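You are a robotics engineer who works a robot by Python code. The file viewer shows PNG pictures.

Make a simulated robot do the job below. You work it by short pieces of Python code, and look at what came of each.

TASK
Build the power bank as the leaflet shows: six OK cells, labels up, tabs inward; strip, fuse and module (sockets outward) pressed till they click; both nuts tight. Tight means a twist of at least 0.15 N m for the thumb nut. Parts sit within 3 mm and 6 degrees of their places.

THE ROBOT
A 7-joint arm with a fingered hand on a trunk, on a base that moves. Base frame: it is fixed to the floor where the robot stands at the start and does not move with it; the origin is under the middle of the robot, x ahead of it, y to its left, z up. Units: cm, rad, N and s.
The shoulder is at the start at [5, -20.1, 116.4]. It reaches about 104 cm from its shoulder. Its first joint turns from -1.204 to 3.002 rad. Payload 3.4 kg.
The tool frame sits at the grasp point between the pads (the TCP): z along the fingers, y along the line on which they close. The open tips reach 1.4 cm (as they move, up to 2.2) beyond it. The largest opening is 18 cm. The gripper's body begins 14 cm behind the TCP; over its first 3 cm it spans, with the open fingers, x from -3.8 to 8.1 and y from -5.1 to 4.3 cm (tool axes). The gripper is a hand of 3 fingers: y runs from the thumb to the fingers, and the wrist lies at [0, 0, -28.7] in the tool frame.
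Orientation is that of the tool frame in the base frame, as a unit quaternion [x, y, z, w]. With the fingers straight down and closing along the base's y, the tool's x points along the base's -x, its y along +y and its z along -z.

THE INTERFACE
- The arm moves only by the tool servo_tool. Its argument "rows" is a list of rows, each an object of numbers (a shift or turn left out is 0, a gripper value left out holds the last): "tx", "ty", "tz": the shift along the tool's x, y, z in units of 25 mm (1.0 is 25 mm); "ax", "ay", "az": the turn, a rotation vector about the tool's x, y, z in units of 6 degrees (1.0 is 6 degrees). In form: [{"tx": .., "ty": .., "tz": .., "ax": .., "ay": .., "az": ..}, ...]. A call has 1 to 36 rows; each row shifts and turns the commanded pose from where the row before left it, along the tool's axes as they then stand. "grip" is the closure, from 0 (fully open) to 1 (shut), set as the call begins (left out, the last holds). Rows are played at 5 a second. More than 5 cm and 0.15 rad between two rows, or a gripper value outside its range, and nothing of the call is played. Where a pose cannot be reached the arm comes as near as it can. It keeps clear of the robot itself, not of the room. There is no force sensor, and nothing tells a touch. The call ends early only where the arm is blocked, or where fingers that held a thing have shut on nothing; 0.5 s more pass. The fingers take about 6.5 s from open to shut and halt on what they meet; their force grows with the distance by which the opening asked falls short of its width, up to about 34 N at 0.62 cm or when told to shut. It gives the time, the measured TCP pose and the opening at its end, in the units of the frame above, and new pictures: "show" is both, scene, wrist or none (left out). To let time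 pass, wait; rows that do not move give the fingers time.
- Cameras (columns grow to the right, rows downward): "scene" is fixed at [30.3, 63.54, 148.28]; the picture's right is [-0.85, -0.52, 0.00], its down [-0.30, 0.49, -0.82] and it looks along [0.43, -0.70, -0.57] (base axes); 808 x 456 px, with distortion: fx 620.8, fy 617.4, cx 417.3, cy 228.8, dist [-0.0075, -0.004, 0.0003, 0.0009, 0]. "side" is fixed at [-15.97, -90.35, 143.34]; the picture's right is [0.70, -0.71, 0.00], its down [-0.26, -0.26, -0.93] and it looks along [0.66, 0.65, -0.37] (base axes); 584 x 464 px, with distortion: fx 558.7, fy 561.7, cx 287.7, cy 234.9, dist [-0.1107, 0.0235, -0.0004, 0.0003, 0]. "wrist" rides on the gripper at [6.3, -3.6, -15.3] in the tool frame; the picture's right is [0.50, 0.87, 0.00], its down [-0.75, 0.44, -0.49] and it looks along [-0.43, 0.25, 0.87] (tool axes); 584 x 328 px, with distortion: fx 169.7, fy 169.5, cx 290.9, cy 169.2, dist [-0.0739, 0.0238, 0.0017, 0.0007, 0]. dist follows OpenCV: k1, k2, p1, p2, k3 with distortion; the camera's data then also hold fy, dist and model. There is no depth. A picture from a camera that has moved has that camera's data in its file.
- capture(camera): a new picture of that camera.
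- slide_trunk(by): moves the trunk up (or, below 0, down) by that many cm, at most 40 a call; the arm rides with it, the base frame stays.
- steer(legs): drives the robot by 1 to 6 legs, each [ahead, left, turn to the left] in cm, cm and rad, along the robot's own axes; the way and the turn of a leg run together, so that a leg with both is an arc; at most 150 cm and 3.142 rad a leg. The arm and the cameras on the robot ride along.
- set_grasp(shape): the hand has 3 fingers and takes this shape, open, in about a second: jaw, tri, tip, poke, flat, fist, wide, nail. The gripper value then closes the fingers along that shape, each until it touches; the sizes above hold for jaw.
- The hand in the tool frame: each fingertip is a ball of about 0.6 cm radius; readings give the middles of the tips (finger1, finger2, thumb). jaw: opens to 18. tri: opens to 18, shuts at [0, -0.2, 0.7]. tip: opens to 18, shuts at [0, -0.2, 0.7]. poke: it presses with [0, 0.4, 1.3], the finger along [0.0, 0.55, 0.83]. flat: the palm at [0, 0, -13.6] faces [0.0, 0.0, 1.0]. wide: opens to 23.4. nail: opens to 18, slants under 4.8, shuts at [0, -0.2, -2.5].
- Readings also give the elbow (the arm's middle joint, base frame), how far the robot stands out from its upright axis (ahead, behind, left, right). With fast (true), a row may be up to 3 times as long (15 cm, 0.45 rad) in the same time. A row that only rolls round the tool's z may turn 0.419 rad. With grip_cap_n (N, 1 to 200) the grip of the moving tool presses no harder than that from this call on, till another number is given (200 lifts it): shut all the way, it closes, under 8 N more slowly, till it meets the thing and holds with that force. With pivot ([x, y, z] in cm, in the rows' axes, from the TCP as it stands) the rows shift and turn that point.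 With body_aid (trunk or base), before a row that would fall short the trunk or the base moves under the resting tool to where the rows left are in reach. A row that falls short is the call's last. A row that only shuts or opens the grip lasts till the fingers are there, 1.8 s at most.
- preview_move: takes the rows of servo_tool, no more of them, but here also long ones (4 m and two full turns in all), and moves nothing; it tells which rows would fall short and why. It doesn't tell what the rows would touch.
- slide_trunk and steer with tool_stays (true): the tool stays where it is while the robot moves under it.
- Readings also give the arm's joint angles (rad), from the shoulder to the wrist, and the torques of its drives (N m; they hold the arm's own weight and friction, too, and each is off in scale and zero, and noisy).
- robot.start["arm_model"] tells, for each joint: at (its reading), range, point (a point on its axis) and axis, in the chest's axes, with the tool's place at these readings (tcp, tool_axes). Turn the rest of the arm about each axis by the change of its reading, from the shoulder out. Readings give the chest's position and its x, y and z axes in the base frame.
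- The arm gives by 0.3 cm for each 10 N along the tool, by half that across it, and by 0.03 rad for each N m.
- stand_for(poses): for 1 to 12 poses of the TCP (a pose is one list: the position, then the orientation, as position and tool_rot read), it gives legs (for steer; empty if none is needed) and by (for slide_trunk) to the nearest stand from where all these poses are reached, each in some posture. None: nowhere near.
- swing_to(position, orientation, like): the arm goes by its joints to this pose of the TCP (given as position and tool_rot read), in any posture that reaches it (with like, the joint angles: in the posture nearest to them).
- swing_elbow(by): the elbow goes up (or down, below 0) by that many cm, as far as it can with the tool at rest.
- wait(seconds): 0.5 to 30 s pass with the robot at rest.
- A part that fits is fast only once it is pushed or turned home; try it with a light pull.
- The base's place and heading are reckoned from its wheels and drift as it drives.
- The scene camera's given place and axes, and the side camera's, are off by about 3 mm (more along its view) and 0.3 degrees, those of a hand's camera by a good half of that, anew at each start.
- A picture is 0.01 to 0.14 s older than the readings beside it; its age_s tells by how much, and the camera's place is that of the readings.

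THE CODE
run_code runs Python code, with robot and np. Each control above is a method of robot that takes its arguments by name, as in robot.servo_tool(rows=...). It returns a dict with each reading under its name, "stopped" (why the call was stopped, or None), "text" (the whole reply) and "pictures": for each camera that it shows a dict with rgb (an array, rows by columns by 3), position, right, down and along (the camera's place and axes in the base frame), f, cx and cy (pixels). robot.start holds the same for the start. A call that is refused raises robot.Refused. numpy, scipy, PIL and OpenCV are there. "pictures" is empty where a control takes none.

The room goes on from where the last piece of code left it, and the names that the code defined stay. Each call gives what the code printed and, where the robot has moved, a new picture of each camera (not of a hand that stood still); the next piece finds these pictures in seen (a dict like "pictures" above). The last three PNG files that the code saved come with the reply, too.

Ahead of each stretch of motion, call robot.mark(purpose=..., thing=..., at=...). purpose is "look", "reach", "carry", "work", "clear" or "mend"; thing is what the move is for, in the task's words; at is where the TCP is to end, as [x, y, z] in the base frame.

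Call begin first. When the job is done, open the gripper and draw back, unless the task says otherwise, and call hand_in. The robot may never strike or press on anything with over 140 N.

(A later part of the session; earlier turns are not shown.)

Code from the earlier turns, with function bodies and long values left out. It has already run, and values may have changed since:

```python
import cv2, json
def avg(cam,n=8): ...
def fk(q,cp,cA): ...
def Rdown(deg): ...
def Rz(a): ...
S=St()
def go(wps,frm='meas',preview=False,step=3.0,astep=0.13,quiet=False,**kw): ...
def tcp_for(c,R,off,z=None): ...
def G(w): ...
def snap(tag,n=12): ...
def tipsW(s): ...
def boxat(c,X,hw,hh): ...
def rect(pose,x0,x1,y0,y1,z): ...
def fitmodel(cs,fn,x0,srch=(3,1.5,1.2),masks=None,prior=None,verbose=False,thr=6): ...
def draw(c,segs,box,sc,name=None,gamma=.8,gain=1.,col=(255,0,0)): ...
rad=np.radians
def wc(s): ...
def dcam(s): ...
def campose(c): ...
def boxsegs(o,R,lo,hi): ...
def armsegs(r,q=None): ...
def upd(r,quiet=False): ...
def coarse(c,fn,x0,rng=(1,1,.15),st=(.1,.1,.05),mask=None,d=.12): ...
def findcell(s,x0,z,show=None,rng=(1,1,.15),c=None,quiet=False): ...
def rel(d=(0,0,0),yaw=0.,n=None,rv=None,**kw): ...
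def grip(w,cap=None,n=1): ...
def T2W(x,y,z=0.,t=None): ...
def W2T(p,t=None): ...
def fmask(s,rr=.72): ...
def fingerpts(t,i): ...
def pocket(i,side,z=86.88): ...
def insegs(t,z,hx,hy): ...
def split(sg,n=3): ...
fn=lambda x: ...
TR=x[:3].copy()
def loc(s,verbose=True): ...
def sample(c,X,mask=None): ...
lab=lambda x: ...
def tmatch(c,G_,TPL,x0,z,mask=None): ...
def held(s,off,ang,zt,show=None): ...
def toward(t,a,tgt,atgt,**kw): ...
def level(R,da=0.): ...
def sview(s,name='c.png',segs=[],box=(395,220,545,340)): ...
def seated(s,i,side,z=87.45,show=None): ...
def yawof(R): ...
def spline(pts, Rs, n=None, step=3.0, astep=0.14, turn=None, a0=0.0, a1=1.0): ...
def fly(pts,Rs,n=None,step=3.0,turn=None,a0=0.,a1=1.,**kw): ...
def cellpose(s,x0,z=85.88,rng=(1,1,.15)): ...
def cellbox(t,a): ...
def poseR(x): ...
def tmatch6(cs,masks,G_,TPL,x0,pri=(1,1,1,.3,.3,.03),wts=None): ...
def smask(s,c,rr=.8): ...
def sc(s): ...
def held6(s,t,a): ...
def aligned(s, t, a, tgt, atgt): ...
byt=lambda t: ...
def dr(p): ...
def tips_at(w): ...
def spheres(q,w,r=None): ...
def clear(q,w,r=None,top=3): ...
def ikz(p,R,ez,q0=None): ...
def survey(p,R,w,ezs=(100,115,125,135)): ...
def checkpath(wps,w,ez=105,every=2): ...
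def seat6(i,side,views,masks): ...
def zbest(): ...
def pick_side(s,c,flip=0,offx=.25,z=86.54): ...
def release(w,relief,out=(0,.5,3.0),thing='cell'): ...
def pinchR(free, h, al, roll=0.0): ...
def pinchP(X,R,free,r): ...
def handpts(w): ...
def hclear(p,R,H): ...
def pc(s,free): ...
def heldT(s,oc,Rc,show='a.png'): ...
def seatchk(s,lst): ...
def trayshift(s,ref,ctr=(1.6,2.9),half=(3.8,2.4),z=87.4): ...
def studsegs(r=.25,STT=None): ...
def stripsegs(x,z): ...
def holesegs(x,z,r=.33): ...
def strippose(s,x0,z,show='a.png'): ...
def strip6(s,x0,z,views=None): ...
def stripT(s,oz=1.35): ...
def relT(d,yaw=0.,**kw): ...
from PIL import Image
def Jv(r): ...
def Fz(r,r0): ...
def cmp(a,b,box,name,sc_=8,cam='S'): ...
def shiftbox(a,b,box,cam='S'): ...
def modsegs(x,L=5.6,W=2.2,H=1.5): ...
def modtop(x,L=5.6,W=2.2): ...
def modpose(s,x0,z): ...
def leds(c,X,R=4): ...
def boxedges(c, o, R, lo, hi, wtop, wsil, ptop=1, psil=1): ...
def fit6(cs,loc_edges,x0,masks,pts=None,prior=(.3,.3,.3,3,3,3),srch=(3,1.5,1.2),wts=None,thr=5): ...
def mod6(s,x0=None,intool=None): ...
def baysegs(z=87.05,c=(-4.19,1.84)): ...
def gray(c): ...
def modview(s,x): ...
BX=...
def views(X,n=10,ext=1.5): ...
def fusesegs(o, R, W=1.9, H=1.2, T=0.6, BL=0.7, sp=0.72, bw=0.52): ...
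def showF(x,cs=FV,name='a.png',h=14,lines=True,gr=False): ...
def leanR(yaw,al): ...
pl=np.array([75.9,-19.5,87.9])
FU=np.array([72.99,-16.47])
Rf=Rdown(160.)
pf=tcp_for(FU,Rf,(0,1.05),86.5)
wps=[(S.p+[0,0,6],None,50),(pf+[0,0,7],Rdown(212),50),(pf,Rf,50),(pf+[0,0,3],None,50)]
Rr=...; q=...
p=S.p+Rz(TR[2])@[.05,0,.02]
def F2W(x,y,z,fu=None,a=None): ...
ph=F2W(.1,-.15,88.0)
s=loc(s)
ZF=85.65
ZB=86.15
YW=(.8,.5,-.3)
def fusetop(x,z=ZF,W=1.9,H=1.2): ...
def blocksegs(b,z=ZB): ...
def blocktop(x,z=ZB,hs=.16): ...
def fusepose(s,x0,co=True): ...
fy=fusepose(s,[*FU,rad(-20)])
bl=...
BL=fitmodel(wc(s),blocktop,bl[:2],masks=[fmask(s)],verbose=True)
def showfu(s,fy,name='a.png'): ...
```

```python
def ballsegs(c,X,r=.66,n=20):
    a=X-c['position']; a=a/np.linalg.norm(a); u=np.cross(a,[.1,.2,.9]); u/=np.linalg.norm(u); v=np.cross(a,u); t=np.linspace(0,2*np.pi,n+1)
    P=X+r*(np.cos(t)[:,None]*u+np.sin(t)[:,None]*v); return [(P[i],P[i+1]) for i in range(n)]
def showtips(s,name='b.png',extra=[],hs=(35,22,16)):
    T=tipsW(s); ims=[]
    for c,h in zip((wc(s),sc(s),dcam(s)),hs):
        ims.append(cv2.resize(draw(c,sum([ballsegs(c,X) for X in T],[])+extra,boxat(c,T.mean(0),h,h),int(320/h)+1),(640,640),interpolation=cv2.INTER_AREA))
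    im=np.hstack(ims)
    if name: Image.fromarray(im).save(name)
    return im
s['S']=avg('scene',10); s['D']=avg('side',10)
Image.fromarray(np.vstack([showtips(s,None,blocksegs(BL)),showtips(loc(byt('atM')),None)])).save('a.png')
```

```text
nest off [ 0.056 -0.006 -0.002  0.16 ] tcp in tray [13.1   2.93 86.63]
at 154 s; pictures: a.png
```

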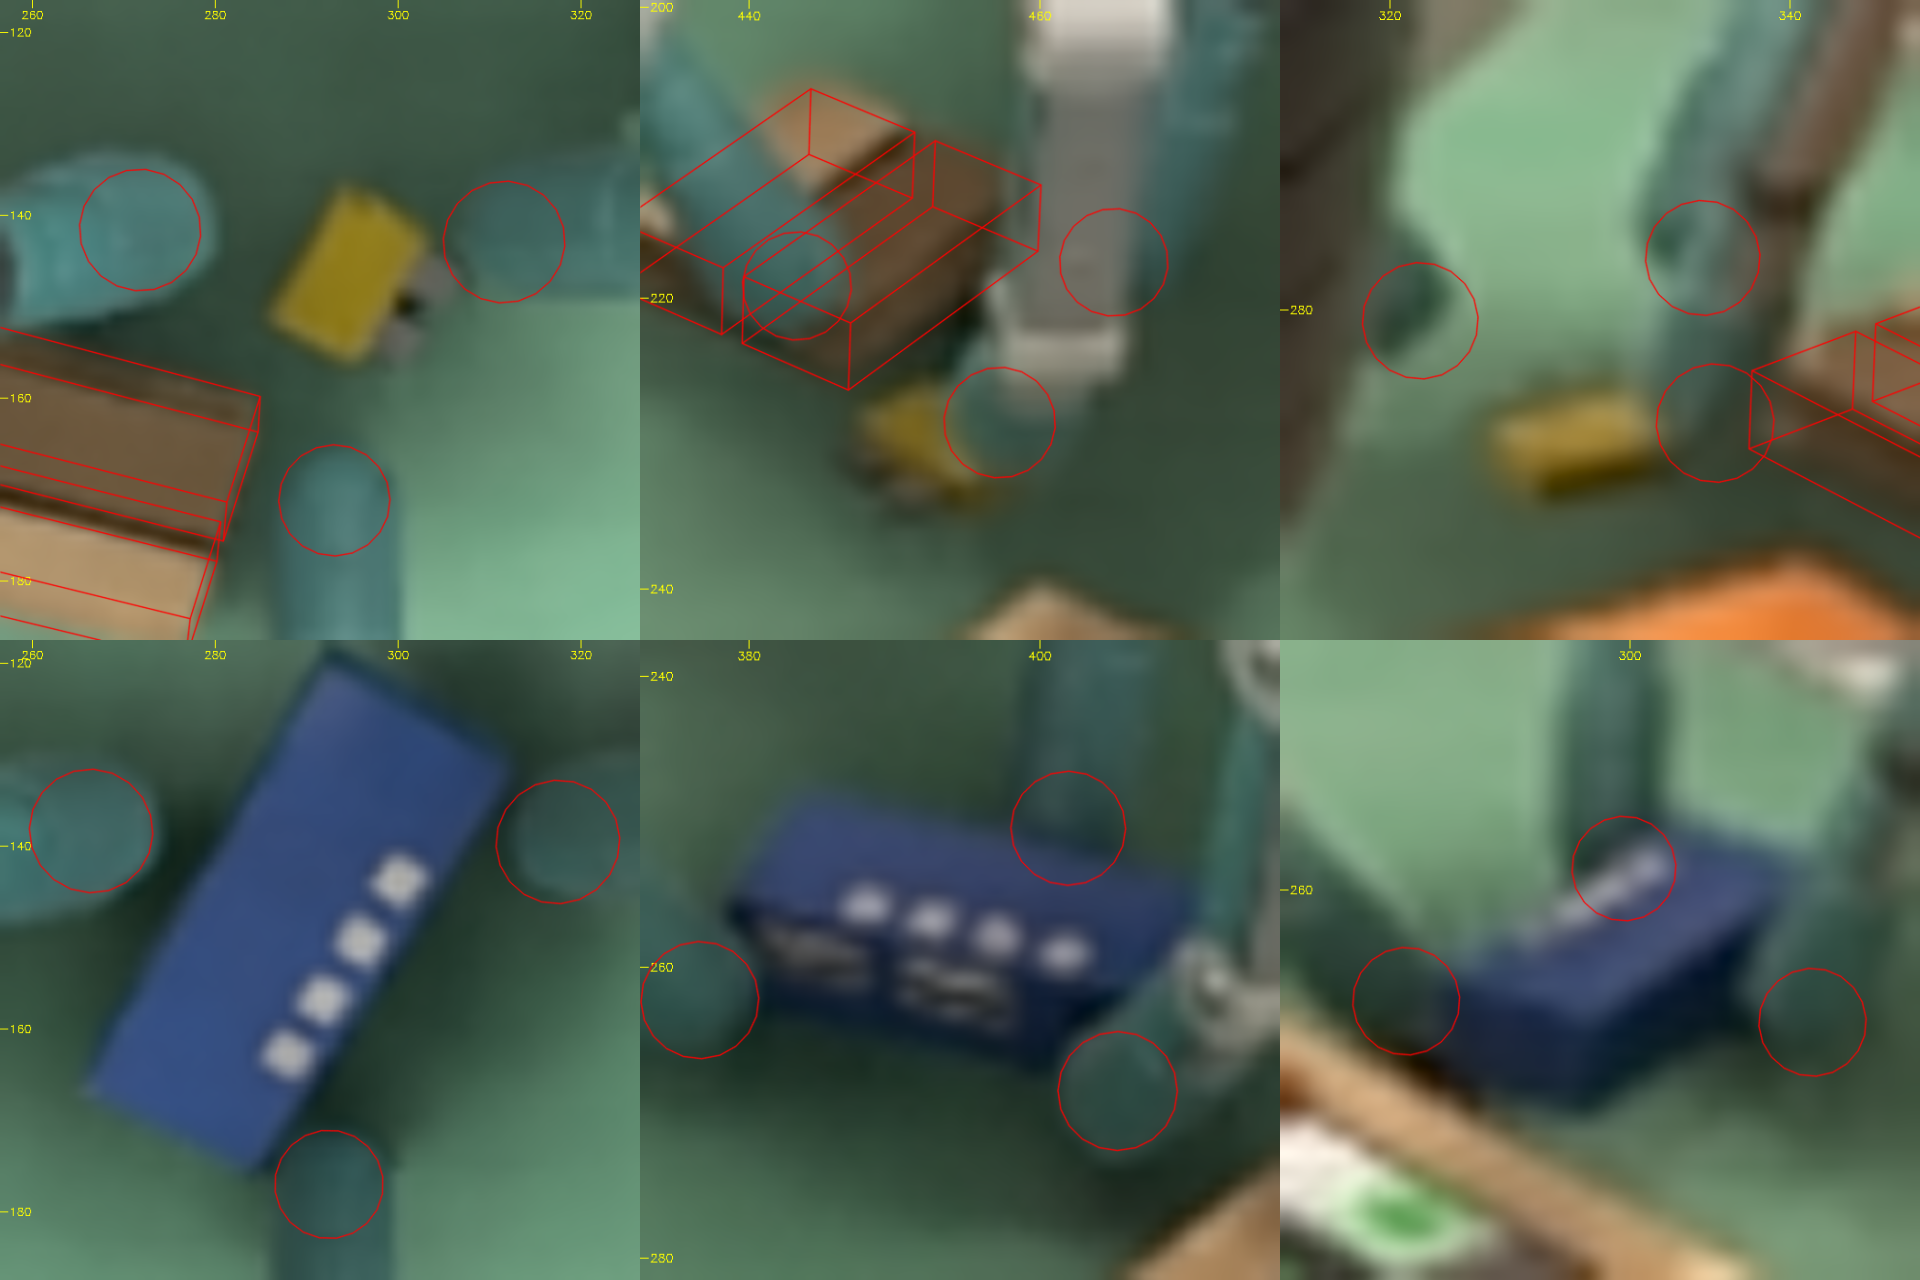

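```python
r0=S.r; z0=zbest()
Rfu=Rz(fy[2])
go([(S.p+Rfu@[-.15,0,-.6],None),(S.p+Rfu@[-.15,0,-1.45],None,.45)]); print('Fz',Fz(S.r,r0),'dz',zbest()-z0)
s=loc(snap('atFu')); fy=fusepose(s,fy); showfu(s,fy); _=showtips(s,'b.png',blocksegs(BL))
```

```text
t 155.2 p [ 72.79 -16.71  86.76] read-p [-0.01  0.07 -0.13] fk-p [-0.42  0.28  0.35] yaw 159.7 z [-0.004  0.004 -1.   ] w 3.15 stopped None
   tips [[1.86, 1.08, 0.7], [-1.85, 1.12, 0.66], [-0.04, -2.4, 0.8]] 
   q [-0.902, 1.018, 1.318, 1.796, -1.808, 1.866, 2.323] tau [1.16, 11.1, 9.24, 2.98, 0.58, -0.17, -0.04]
    {"joints allow a turn about the tool's z of": [0.698, -5.236]}
   rows 3 err [ 0.11 -0.07  0.31] [ 0.06 -0.05  0.04]
Fz -0.2668745564587308 dz -1.3113206322993847
nest off [-0.012 -0.062 -0.001  0.34 ] tcp in tray [ 10.92 -11.    86.42]
n [[7, 4, 7, 4]] med 0.09
fuse [ 72.9  -16.44] -18.0 in tool [-0.02  0.21  0.77] 
 tips in fuse frame [[-1.84, 0.94, 0.08], [1.86, 0.84, 0.1], [-0.08, -2.61, -0.04]]
at 155 s; pictures: scene, wrist, side, a.png, b.png
```

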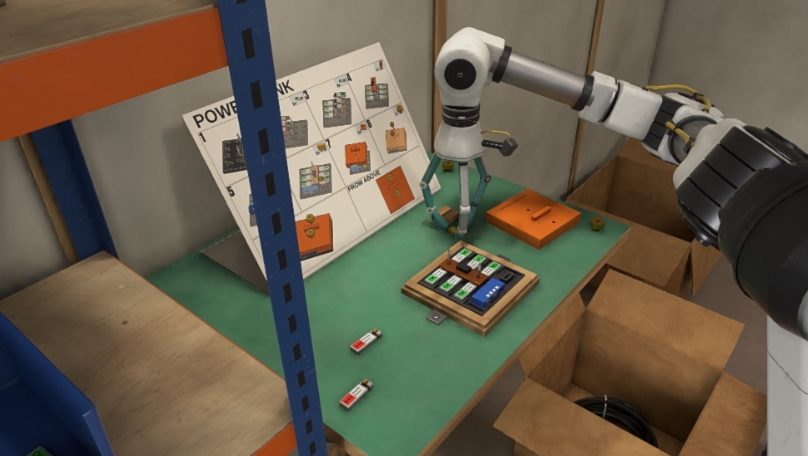

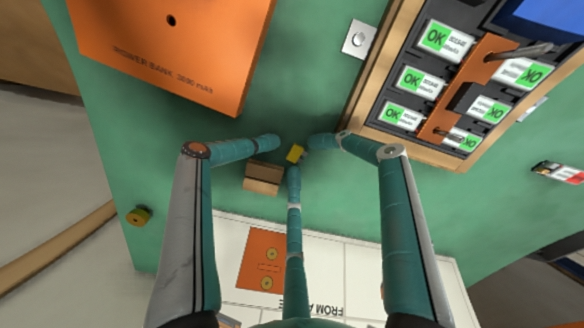

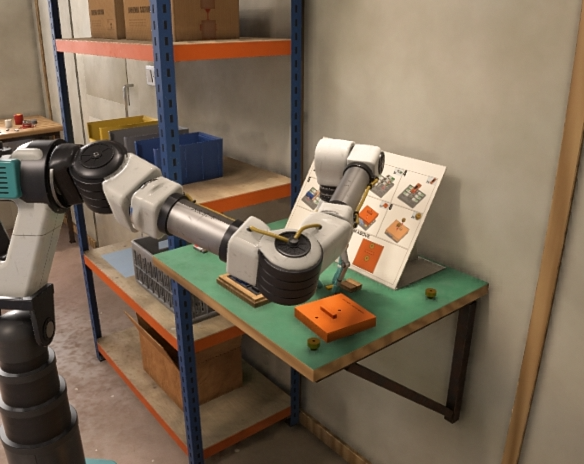

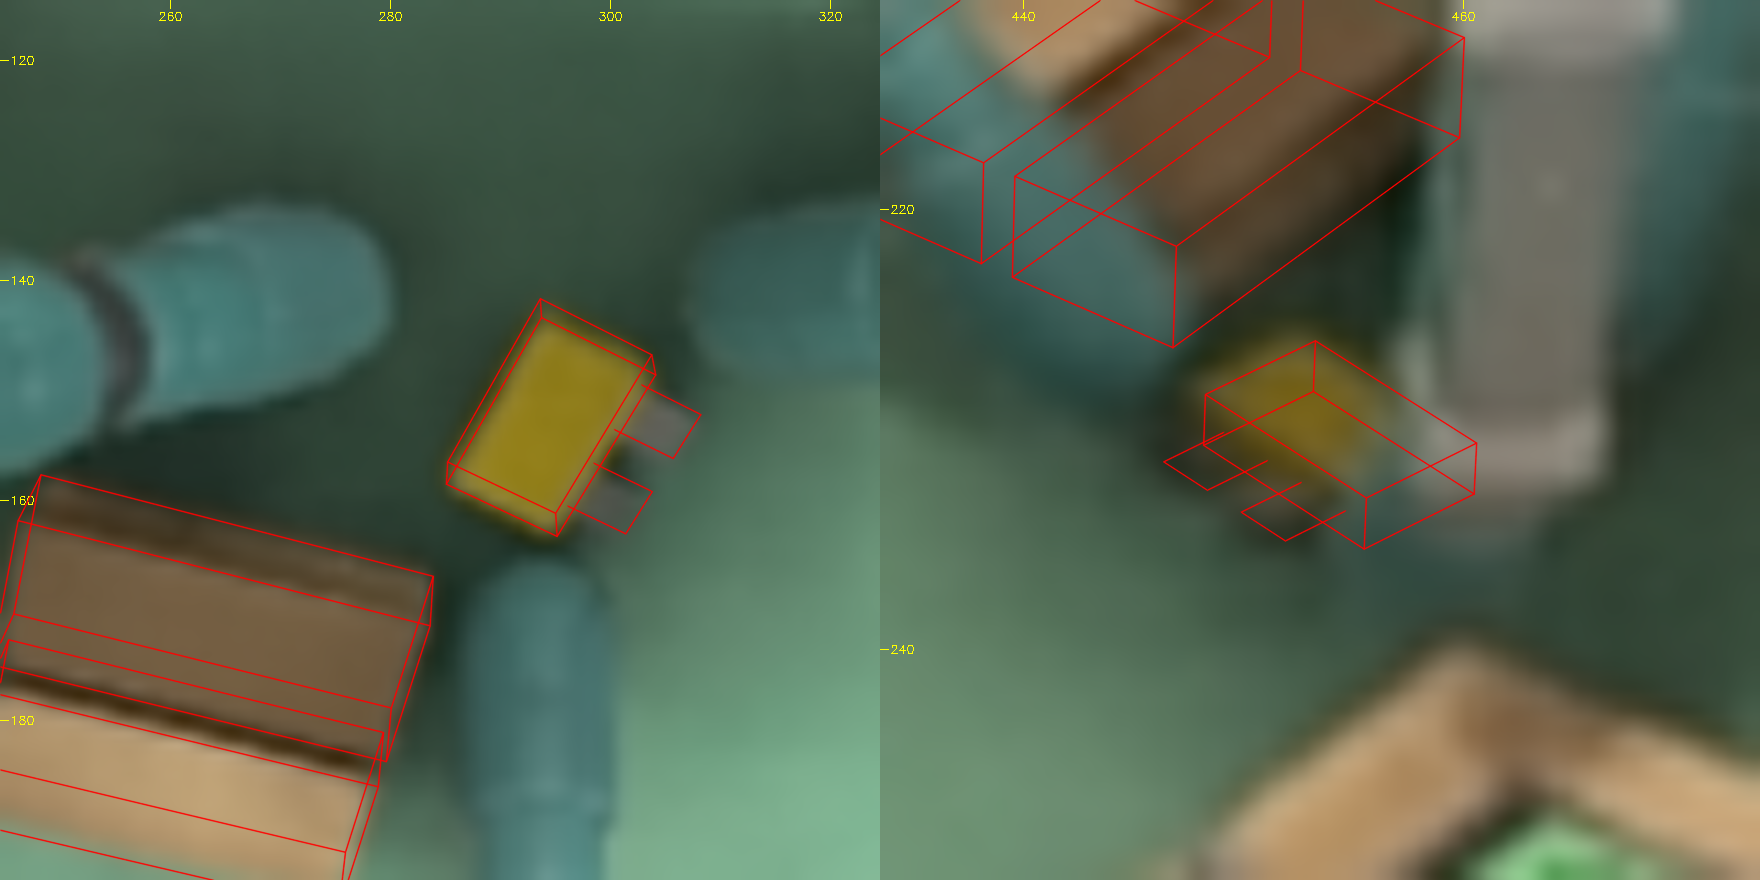

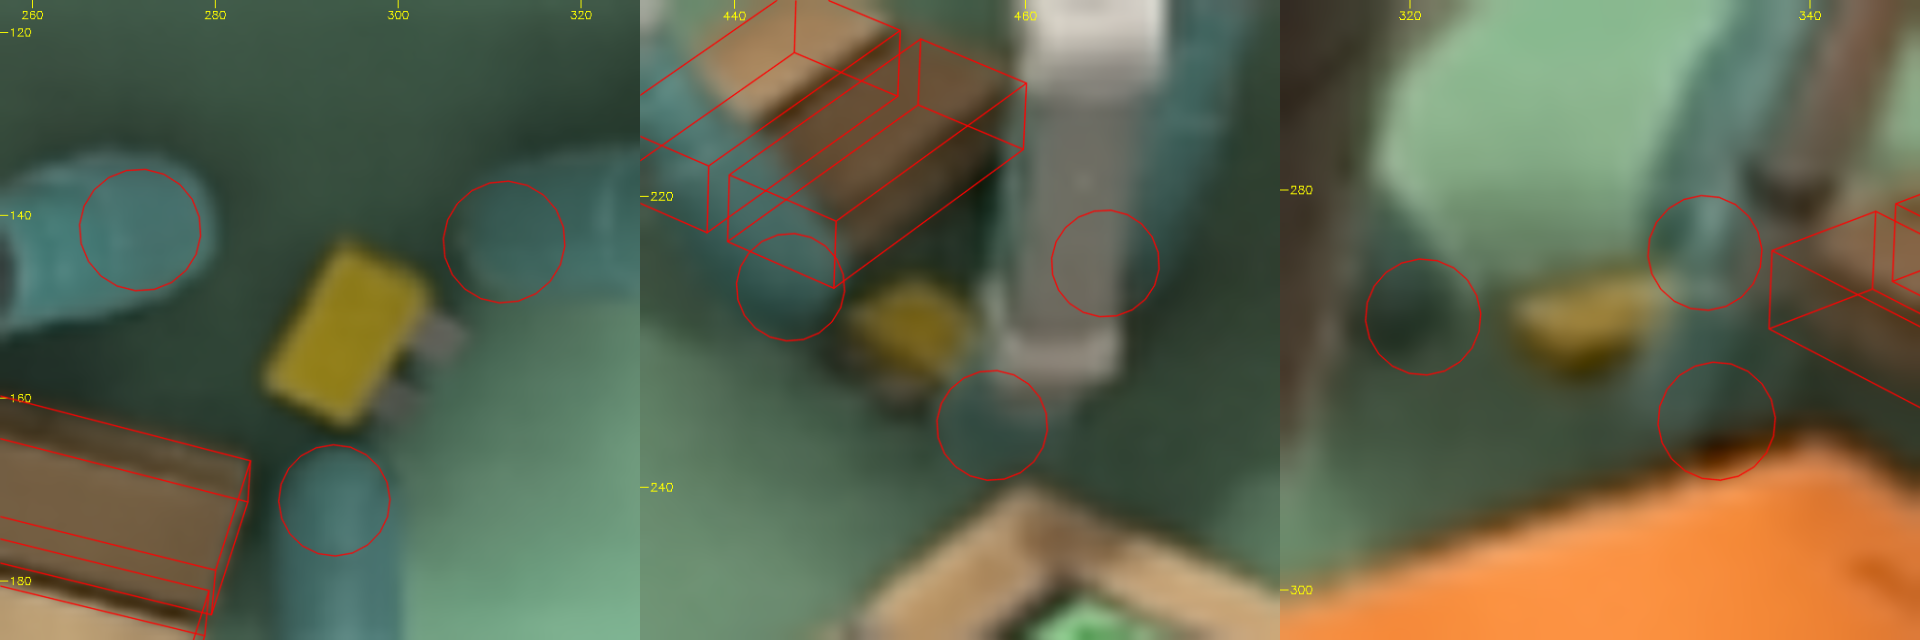

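```python
Rfu=Rz(fy[2]); p=S.p.copy()
robot.mark(purpose='work',thing='fuse',at=[float(v) for v in p+Rfu@[-1.25,-.55,-.06]])
go([(p+Rfu@[-.22,-.33,-.06],None),(p+Rfu@[-.5,-.43,-.06],None),(p+Rfu@[-1.25,-.55,-.06],None,.3)]); print('Fz',Fz(S.r,r0),'dz',zbest()-z0)
s=loc(snap('pushFu')); fy=fusepose(s,[*(fy[:2]+(Rfu@[-.85,-.3,0])[:2]),fy[2]+.15]); showfu(s,fy); _=showtips(s,'b.png',blocksegs(BL))
print('corner in fuse frame',Rz(fy[2]).T@(np.array([*BL,0])+Rz(TR[2])@[-1.8,2,0]-[*fy[:2],0]))
```

```text
t 156.7 p [ 71.33 -16.76  86.6 ] read-p [-0.04  0.03 -0.06] fk-p [-0.33  0.23  0.33] yaw 159.8 z [-0.005  0.004 -1.   ] w 3.15 stopped None
   tips [[1.86, 1.08, 0.7], [-1.85, 1.12, 0.66], [-0.04, -2.4, 0.8]] 
   q [-0.908, 0.983, 1.33, 1.838, -1.81, 1.874, 2.33] tau [-0.3, 10.71, 9.19, 3.07, 0.67, -0.05, 0.0]
    {"joints allow a turn about the tool's z of": [0.698, -5.236]}
   rows 5 err [-0.1   0.09 -0.09] [-0.    0.03  0.11]
Fz 1.4995961340806723 dz -1.4330688065940365
nest off [-0.163 -0.049 -0.002  0.347] tcp in tray [  9.64 -11.21  86.25]
n [[7, 2, 7, 4]] med 0.11
fuse [ 71.85 -16.23] -12.9 in tool [-0.16  0.54  0.6 ] 
 tips in fuse frame [[-1.94, 0.78, -0.08], [1.75, 0.36, -0.06], [-0.49, -2.91, -0.2]]
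corner in fuse frame [ 3.19500351 -0.31426189  0.        ]
at 157 s; pictures: scene, wrist, side, a.png, b.png
```

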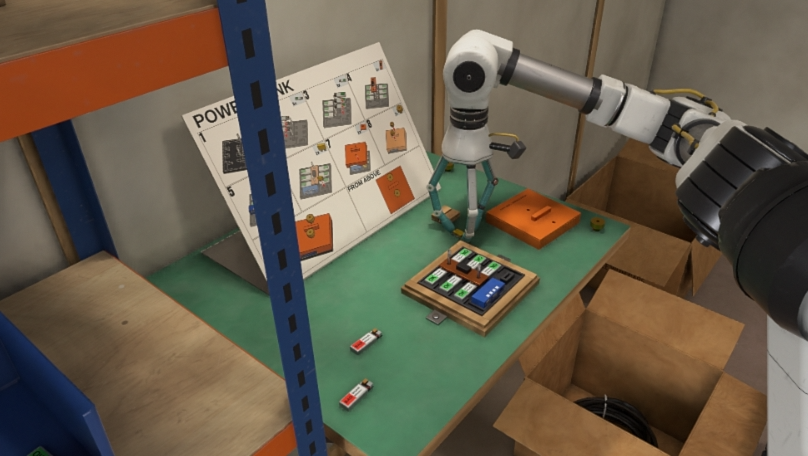

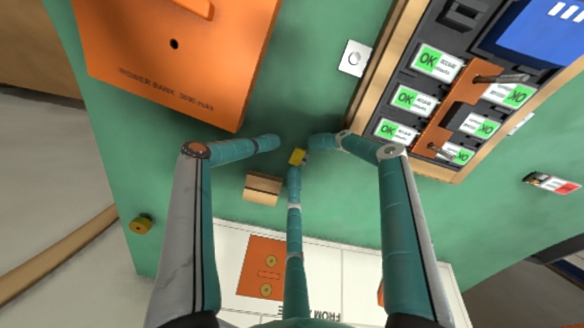

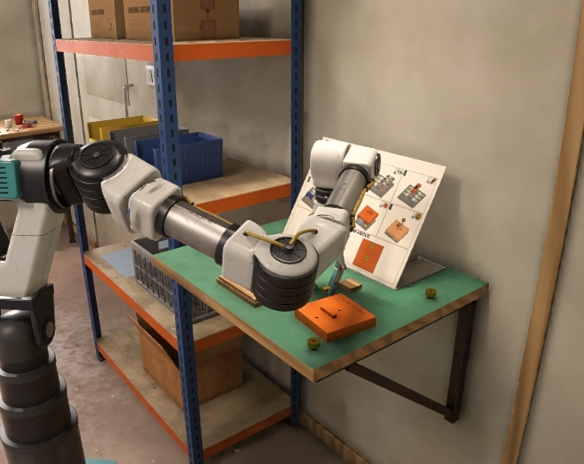

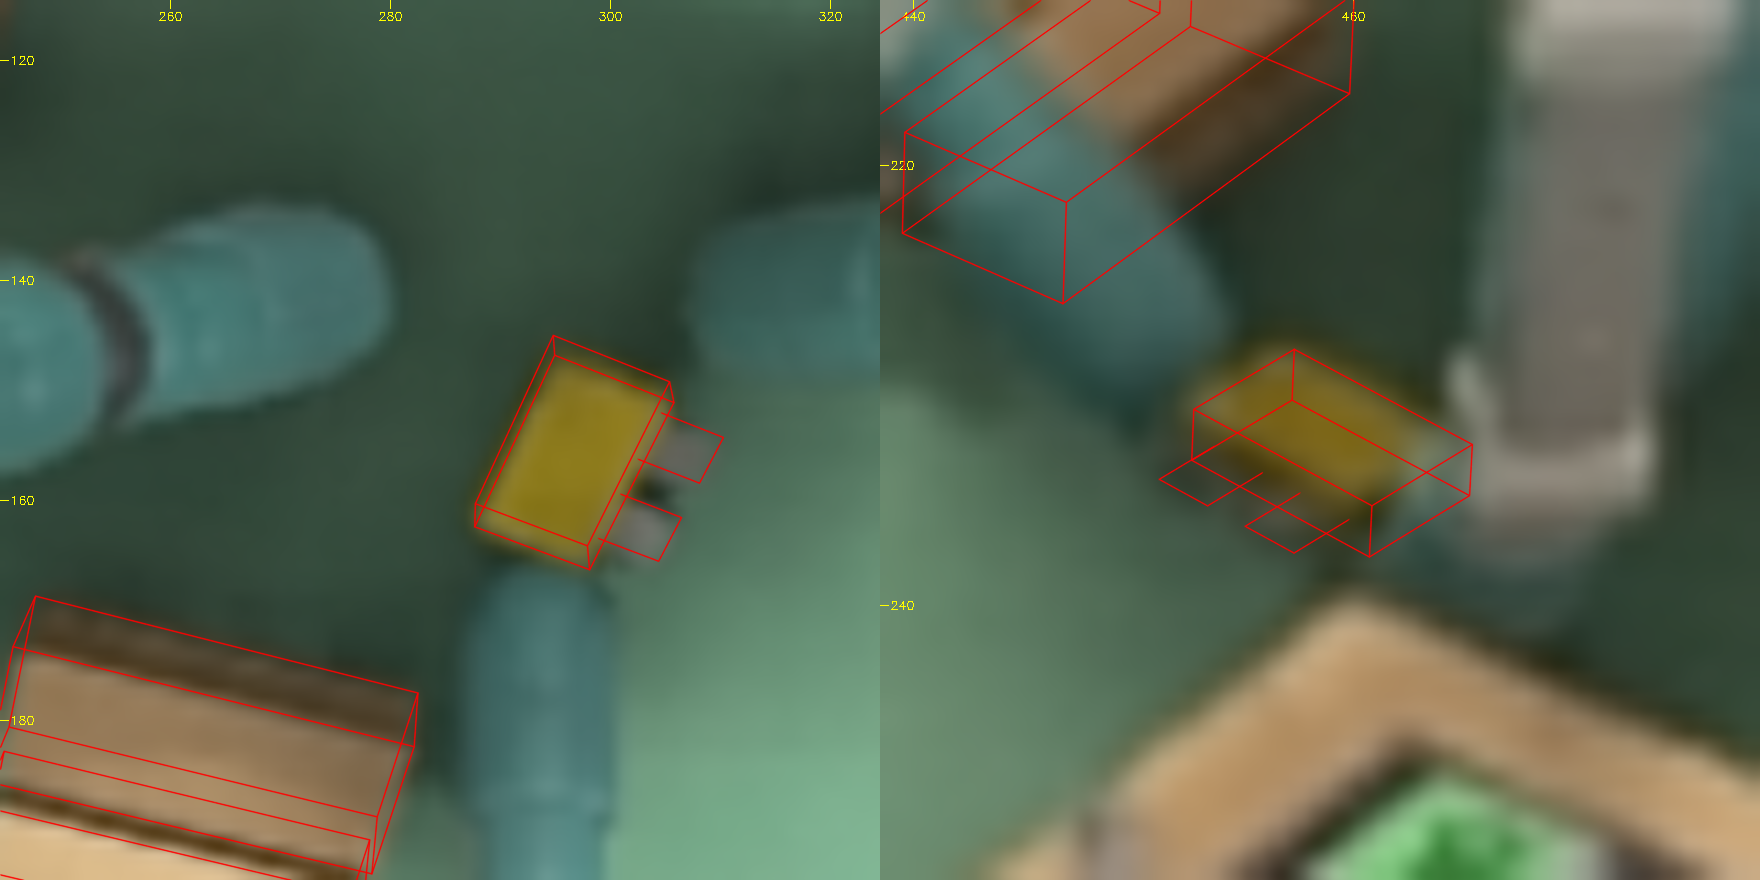

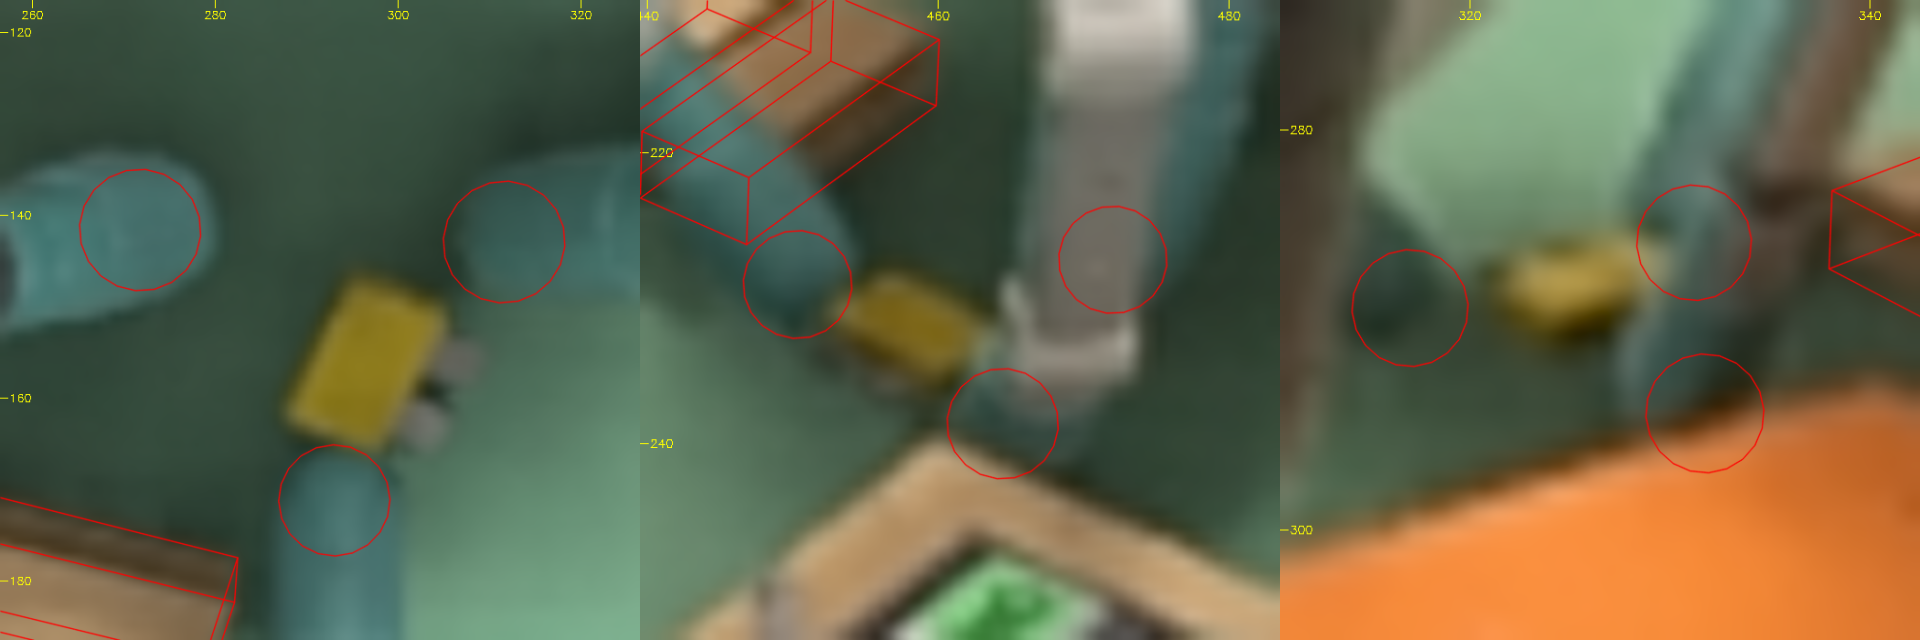

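```python
def unloc(s,z=None):
    # use the raw pose reading with the TCP at height z
    d=dict(s.get('W0',s['W'])); s.setdefault('W0',s['W']); p,R=campose(d)
    if z is not None: d['position']=np.array(d['position'])+[0,0,z-p[2]]
    s['W']={k:v for k,v in d.items() if not k.startswith('g(')}; s['p'],s['R']=campose(d); return s
s=unloc(s,86.55); fy=fusepose(s,fy)
Rn=Rz(rad(np.degrees(fy[2])+180-yawof(S.R)))@S.R
pn=np.array([*fy[:2],ZF])-Rn@[0,1.05,.9]; pn[2]=S.p[2]; print(pn-S.p)
robot.mark(purpose='reach',thing='fuse',at=[float(v) for v in pn-[0,0,.15]])
r1=S.r
go([(pn,Rn),(pn-[0,0,.08],None),(pn-[0,0,.18],None)]); print('Fz',Fz(S.r,r0),Fz(S.r,r1),'dz',zbest()-z0)
s=unloc(snap('atFu2'),86.48); fy=fusepose(s,fy); showfu(s,fy); _=showtips(s,'b.png',blocksegs(BL))
```

```text
n [[7, 2, 7, 4]] med 0.1
fuse [ 71.79 -16.26] -12.8 in tool [-0.27  0.62  0.9 ] 
 tips in fuse frame [[-2.05, 0.73, 0.21], [1.63, 0.29, 0.23], [-0.61, -2.97, 0.09]]
[ 0.23330836 -0.53245045  0.        ]
t 157.6 p [ 71.72 -17.37  86.53] read-p [-0.03  0.06 -0.03] fk-p [-0.5   0.24  0.36] yaw 167.3 z [ 0.002  0.001 -1.   ] w 3.15 stopped None
   tips [[1.86, 1.08, 0.7], [-1.85, 1.12, 0.66], [-0.04, -2.4, 0.8]] 
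   q [-0.92, 0.981, 1.339, 1.827, -1.813, 1.866, 2.182] tau [0.02, 10.78, 9.46, 2.79, 0.74, -0.18, -0.03]
    {"joints allow a turn about the tool's z of": [0.873, -5.061]}
   rows 3 err [ 0.16 -0.08  0.11] [-0.13 -0.43  0.15]
Fz 0.7636214726639461 -0.7115777109316216 dz -1.4897722507275546
n [[7, 4, 7, 4]] med 0.1
fuse [ 71.95 -16.29] -14.6 in tool [0.01 1.1  0.83] 
 tips in fuse frame [[-1.85, -0.08, 0.13], [1.86, 0.08, 0.18], [0.17, -3.5, 0.03]]
at 158 s; pictures: scene, wrist, side, a.png, b.png
```

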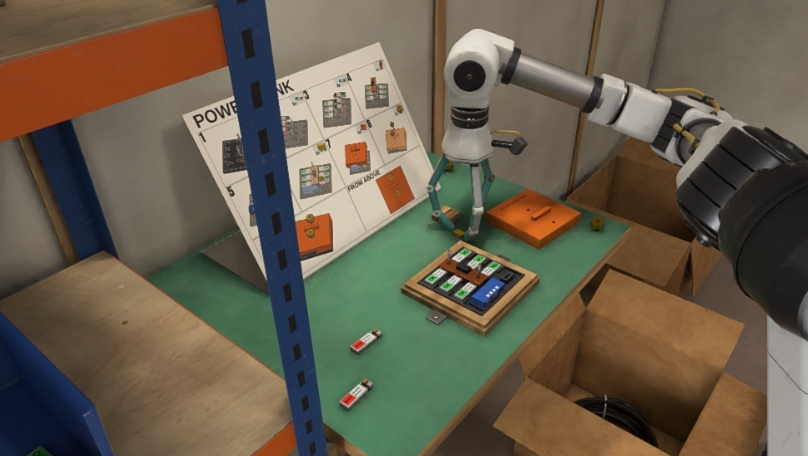

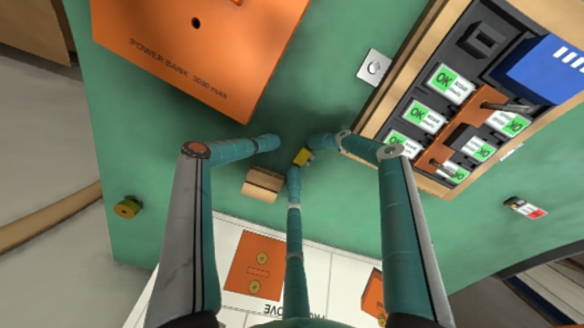

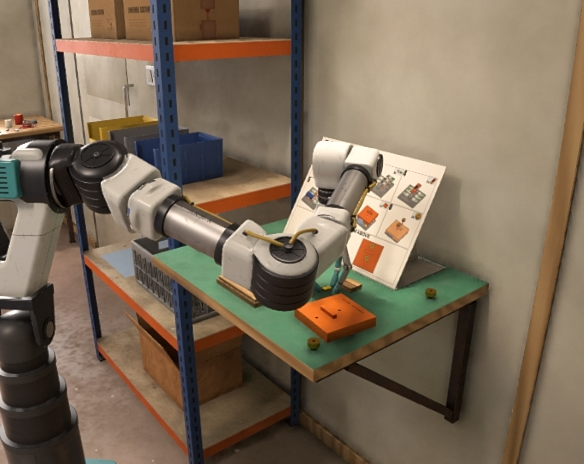

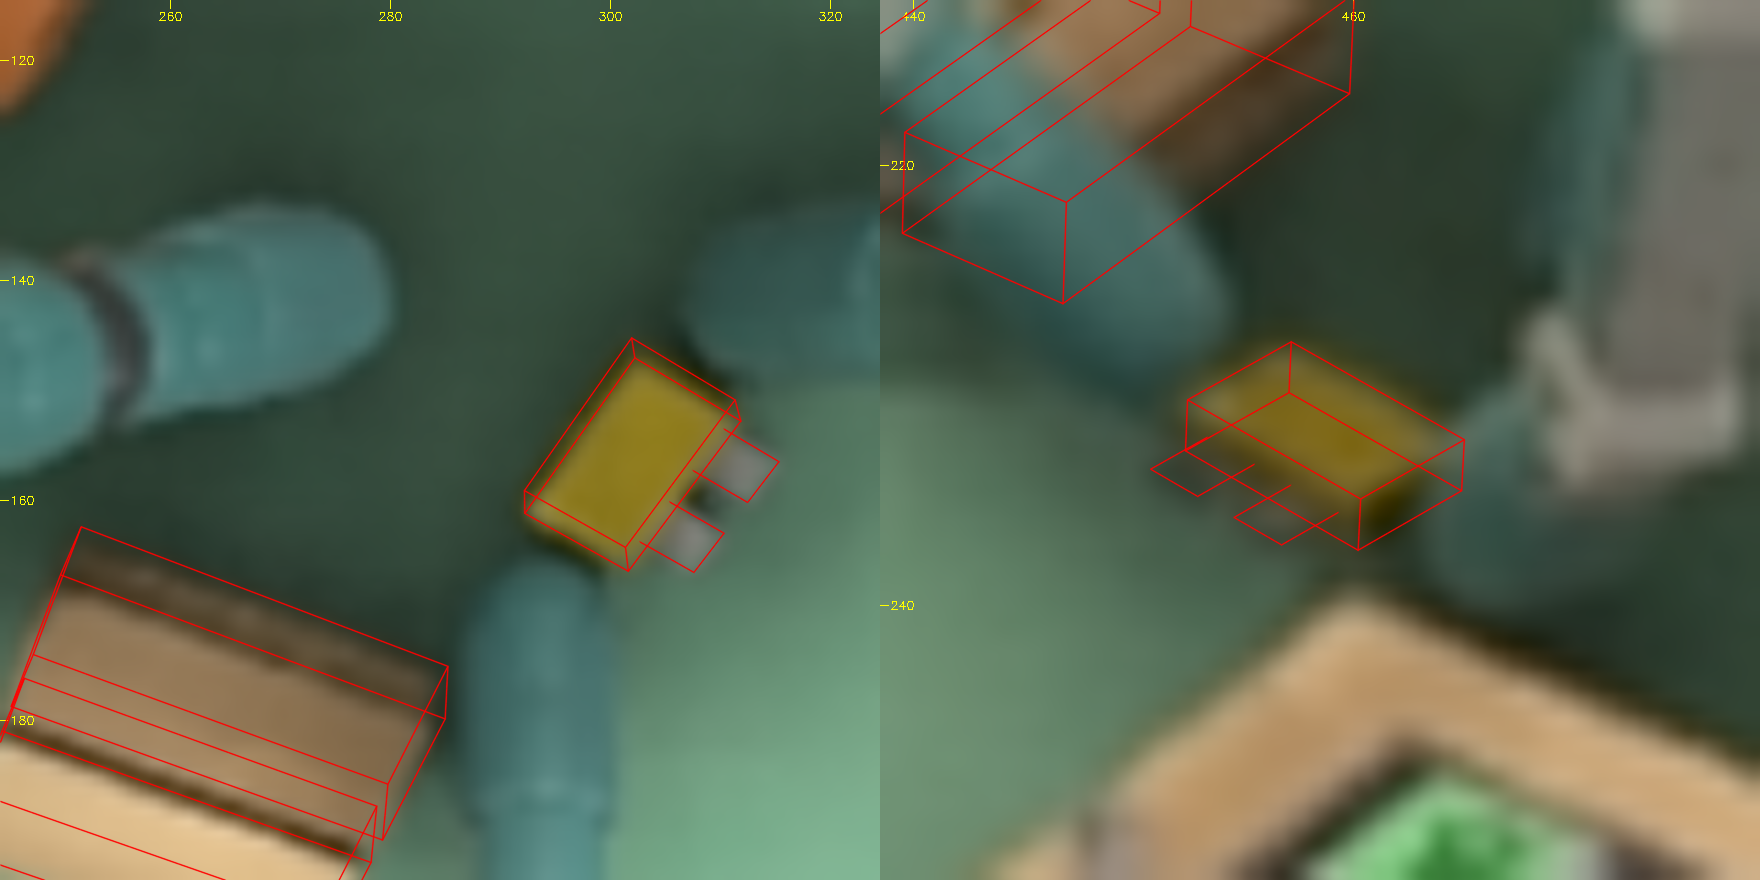

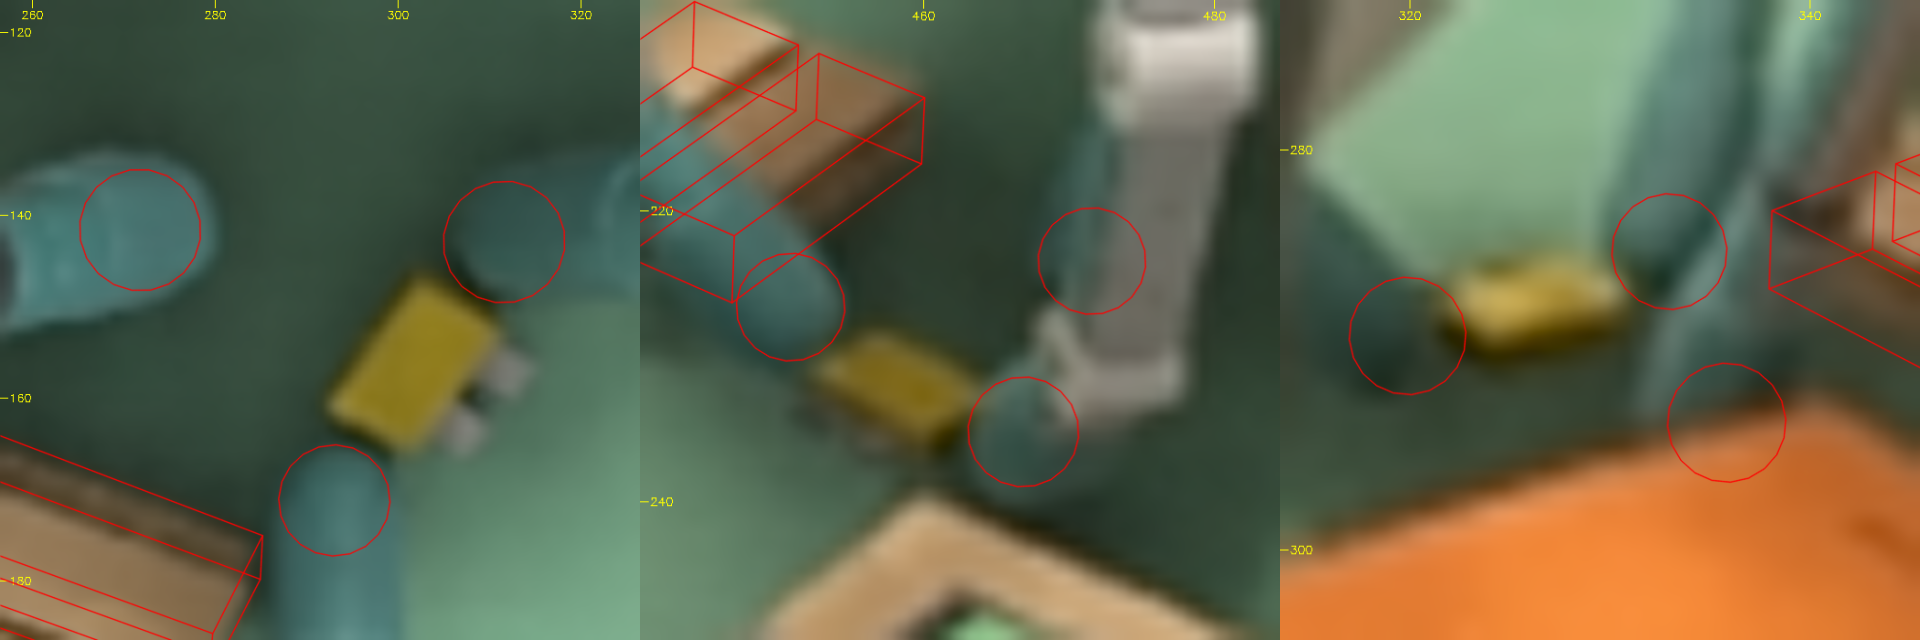

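```python
FB=dict(thumbJ=(246,138,262,158),f2J=(285,198,303,214),f1J=(332,130,350,146),thumbK=(185,142,212,160),f2K=(284,250,305,266),f1K=(378,142,405,160))
def fshift(a,b): print({k:shiftbox(a,b,bx,'W').round(2).tolist() for k,bx in FB.items()})
fshift(byt('atFu'),byt('pushFu')); fshift(byt('atFu'),byt('atFu2'))
r1=S.r
rel(S.R@[0,.04,0]+[0,0,-.17],yaw=-1.5); print('Fz',Fz(S.r,r0),Fz(S.r,r1),'dz',zbest()-z0)
s=unloc(snap('atFu3'),86.48); fy=fusepose(s,fy); fshift(byt('atFu2'),s)
cmp(byt('atFu2'),s,(230,110,360,220),'a.png',5,'W'); cmp(byt('atFu2'),s,(425,190,490,245),'b.png',9,'S')
```

```text
{'thumbJ': [0.05, 0.12], 'f2J': [0.06, -0.0], 'f1J': [0.01, 0.09], 'thumbK': [-0.04, -0.02], 'f2K': [0.04, -0.02], 'f1K': [-0.06, 0.37]}
{'thumbJ': [0.09, 0.24], 'f2J': [0.33, -0.07], 'f1J': [-0.04, -0.05], 'thumbK': [-0.04, -0.07], 'f2K': [0.0, 0.19], 'f1K': [-0.38, 0.12]}
t 158.1 p [ 71.64 -17.35  86.46] read-p [0.06 0.06 0.02] fk-p [-0.28  0.23  0.26] yaw 166.1 z [ 0.004  0.002 -1.   ] w 3.17 stopped None
   tips [[1.93, 1.12, 0.71], [-1.89, 1.27, 0.71], [-0.04, -2.4, 0.8]] 
   q [-0.916, 0.979, 1.337, 1.827, -1.817, 1.864, 2.204] tau [-0.72, 10.18, 7.39, 2.48, 0.67, 0.04, 0.05]
    {"joints allow a turn about the tool's z of": [0.873, -5.236]}
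   rows 1 err [-0.09 -0.02  0.1 ] [ 0.03 -0.1   0.26]
Fz 5.625619834001425 4.859946513685883 dz -1.5331328449356931
n [[7, 4, 7, 4]] med 0.09
fuse [ 71.88 -16.29] -14.6 in tool [0.03 1.09 0.83] 
 tips in fuse frame [[-1.91, 0.01, 0.12], [1.91, 0.2, 0.13], [0.11, -3.49, 0.02]]
{'thumbJ': [0.05, 0.14], 'f2J': [0.04, 0.04], 'f1J': [-0.13, -0.27], 'thumbK': [0.06, 0.09], 'f2K': [0.04, 0.02], 'f1K': [0.13, -0.29]}
at 158 s; pictures: scene, wrist, side, a.png, b.png
```

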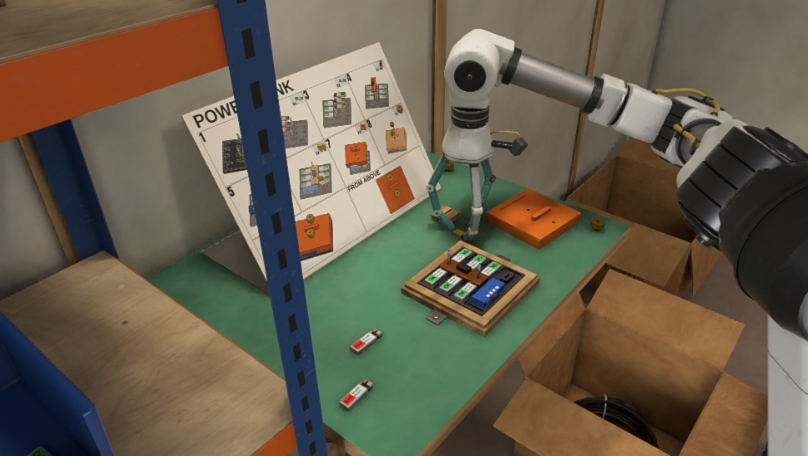

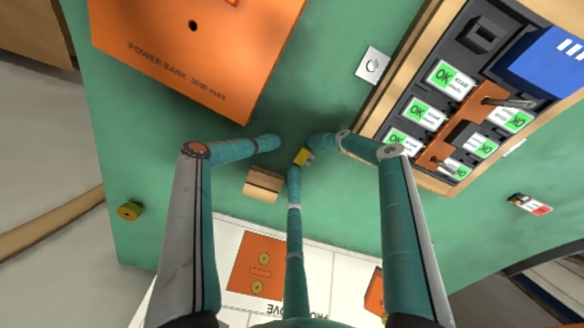

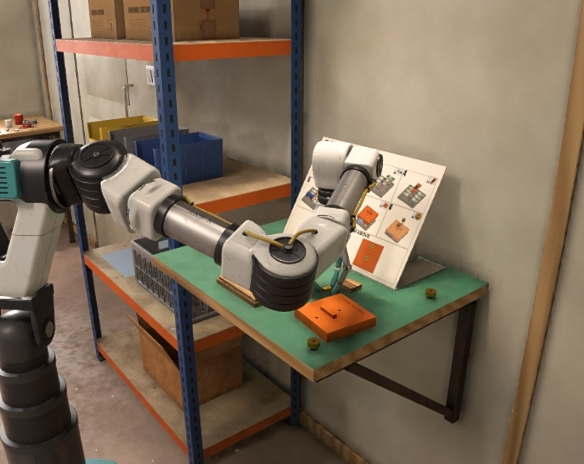

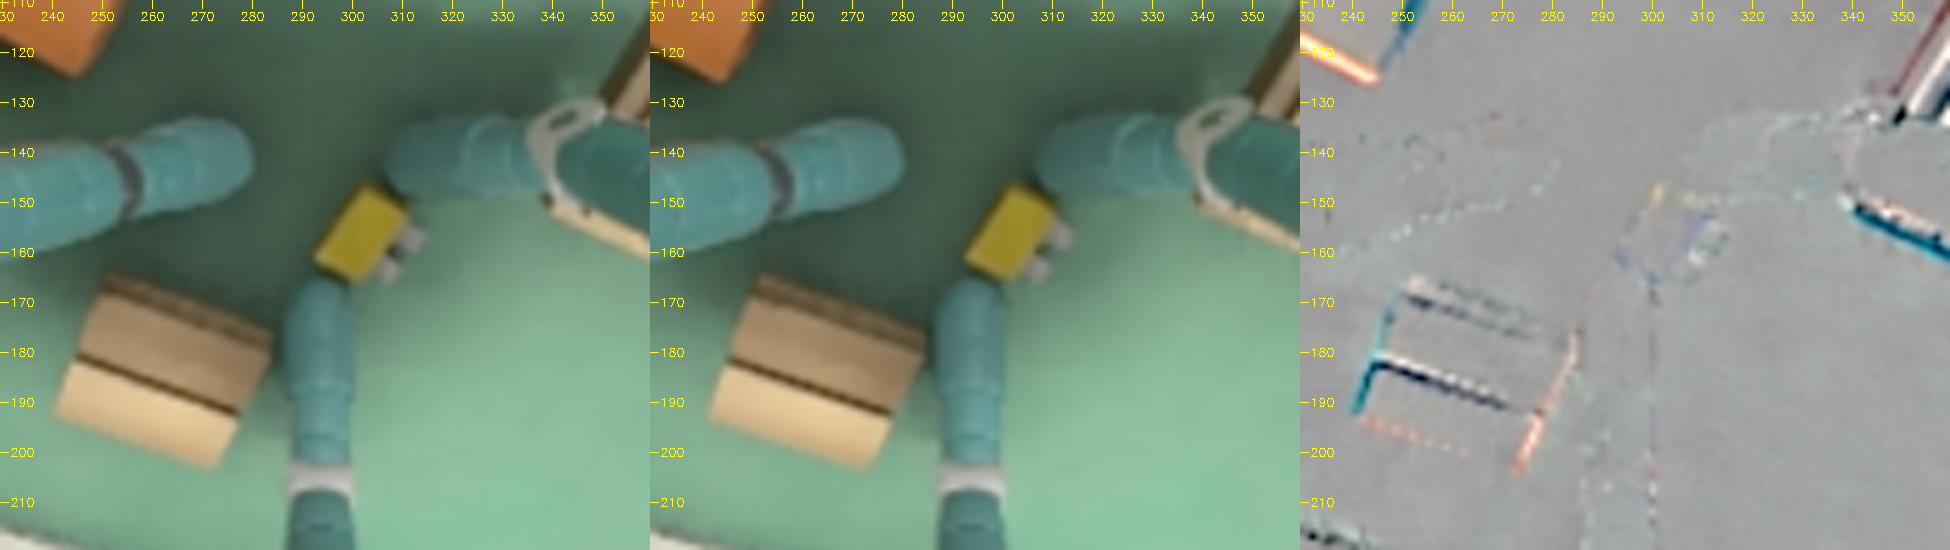

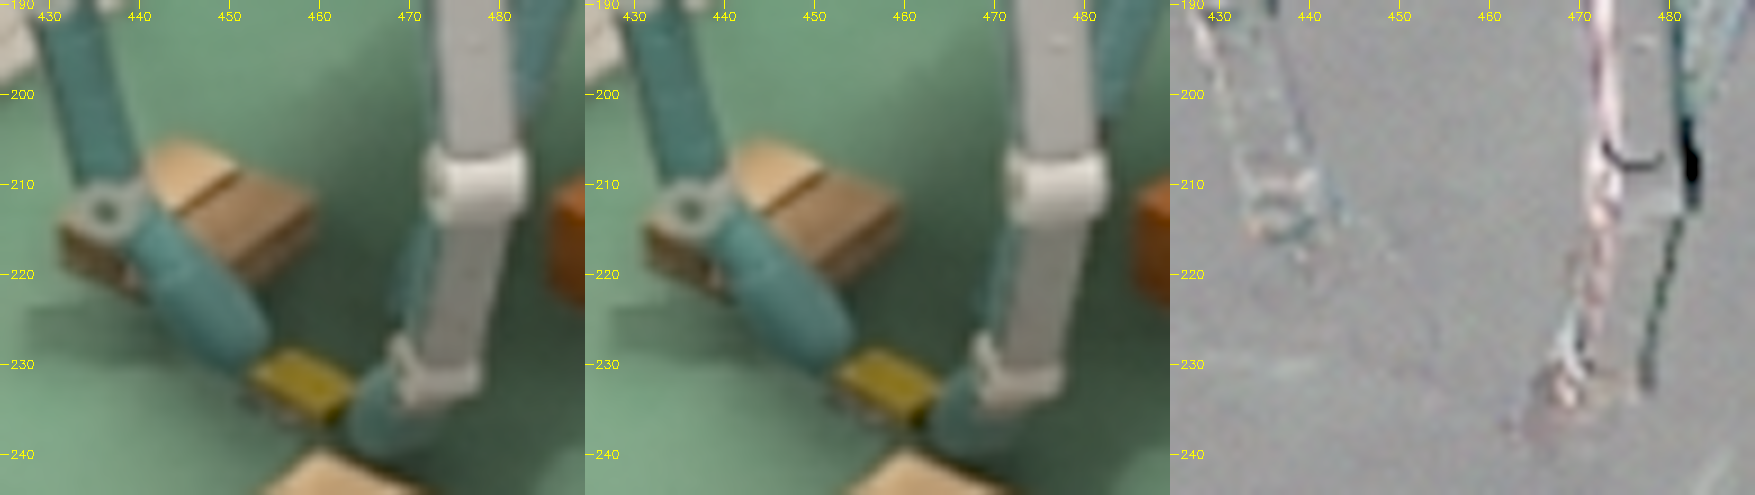

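```python
grip(0,5)
print('Fz',Fz(S.r,r0))
s=unloc(snap('gripFu'),86.48); fy=fusepose(s,fy); showfu(s,fy); 
cmp(byt('atFu3'),s,(260,120,330,185),'b.png',9,'W'); cmp(byt('atFu3'),s,(438,212,484,245),'c.png',13,'S')
```

```text
t 160.1 p [ 71.64 -17.29  86.42] read-p [ 0.03 -0.06 -0.02] fk-p [-0.33  0.24  0.23] yaw 166.0 z [ 0.004  0.004 -1.   ] w 0.76 stopped None
   tips [[1.38, 0.59, 0.69], [-1.35, 0.5, 0.75], [-0.01, -0.1, 0.61]] 
   q [-0.915, 0.977, 1.335, 1.827, -1.815, 1.862, 2.204] tau [-1.48, 9.67, 7.95, 2.31, 0.34, 0.1, -0.01]
    {"joints allow a turn about the tool's z of": [0.873, -5.236]}
Fz 5.952897066662532
n [[2, 3, 3, 0]] med 0.07
fuse [ 71.84 -16.04] -39.4 in tool [0.11 1.25 0.84] 
 tips in fuse frame [[-0.86, -1.15, 0.14], [1.64, -0.05, 0.09], [0.69, -1.17, 0.22]]
at 160 s; pictures: scene, wrist, side, a.png, b.png, c.png
```

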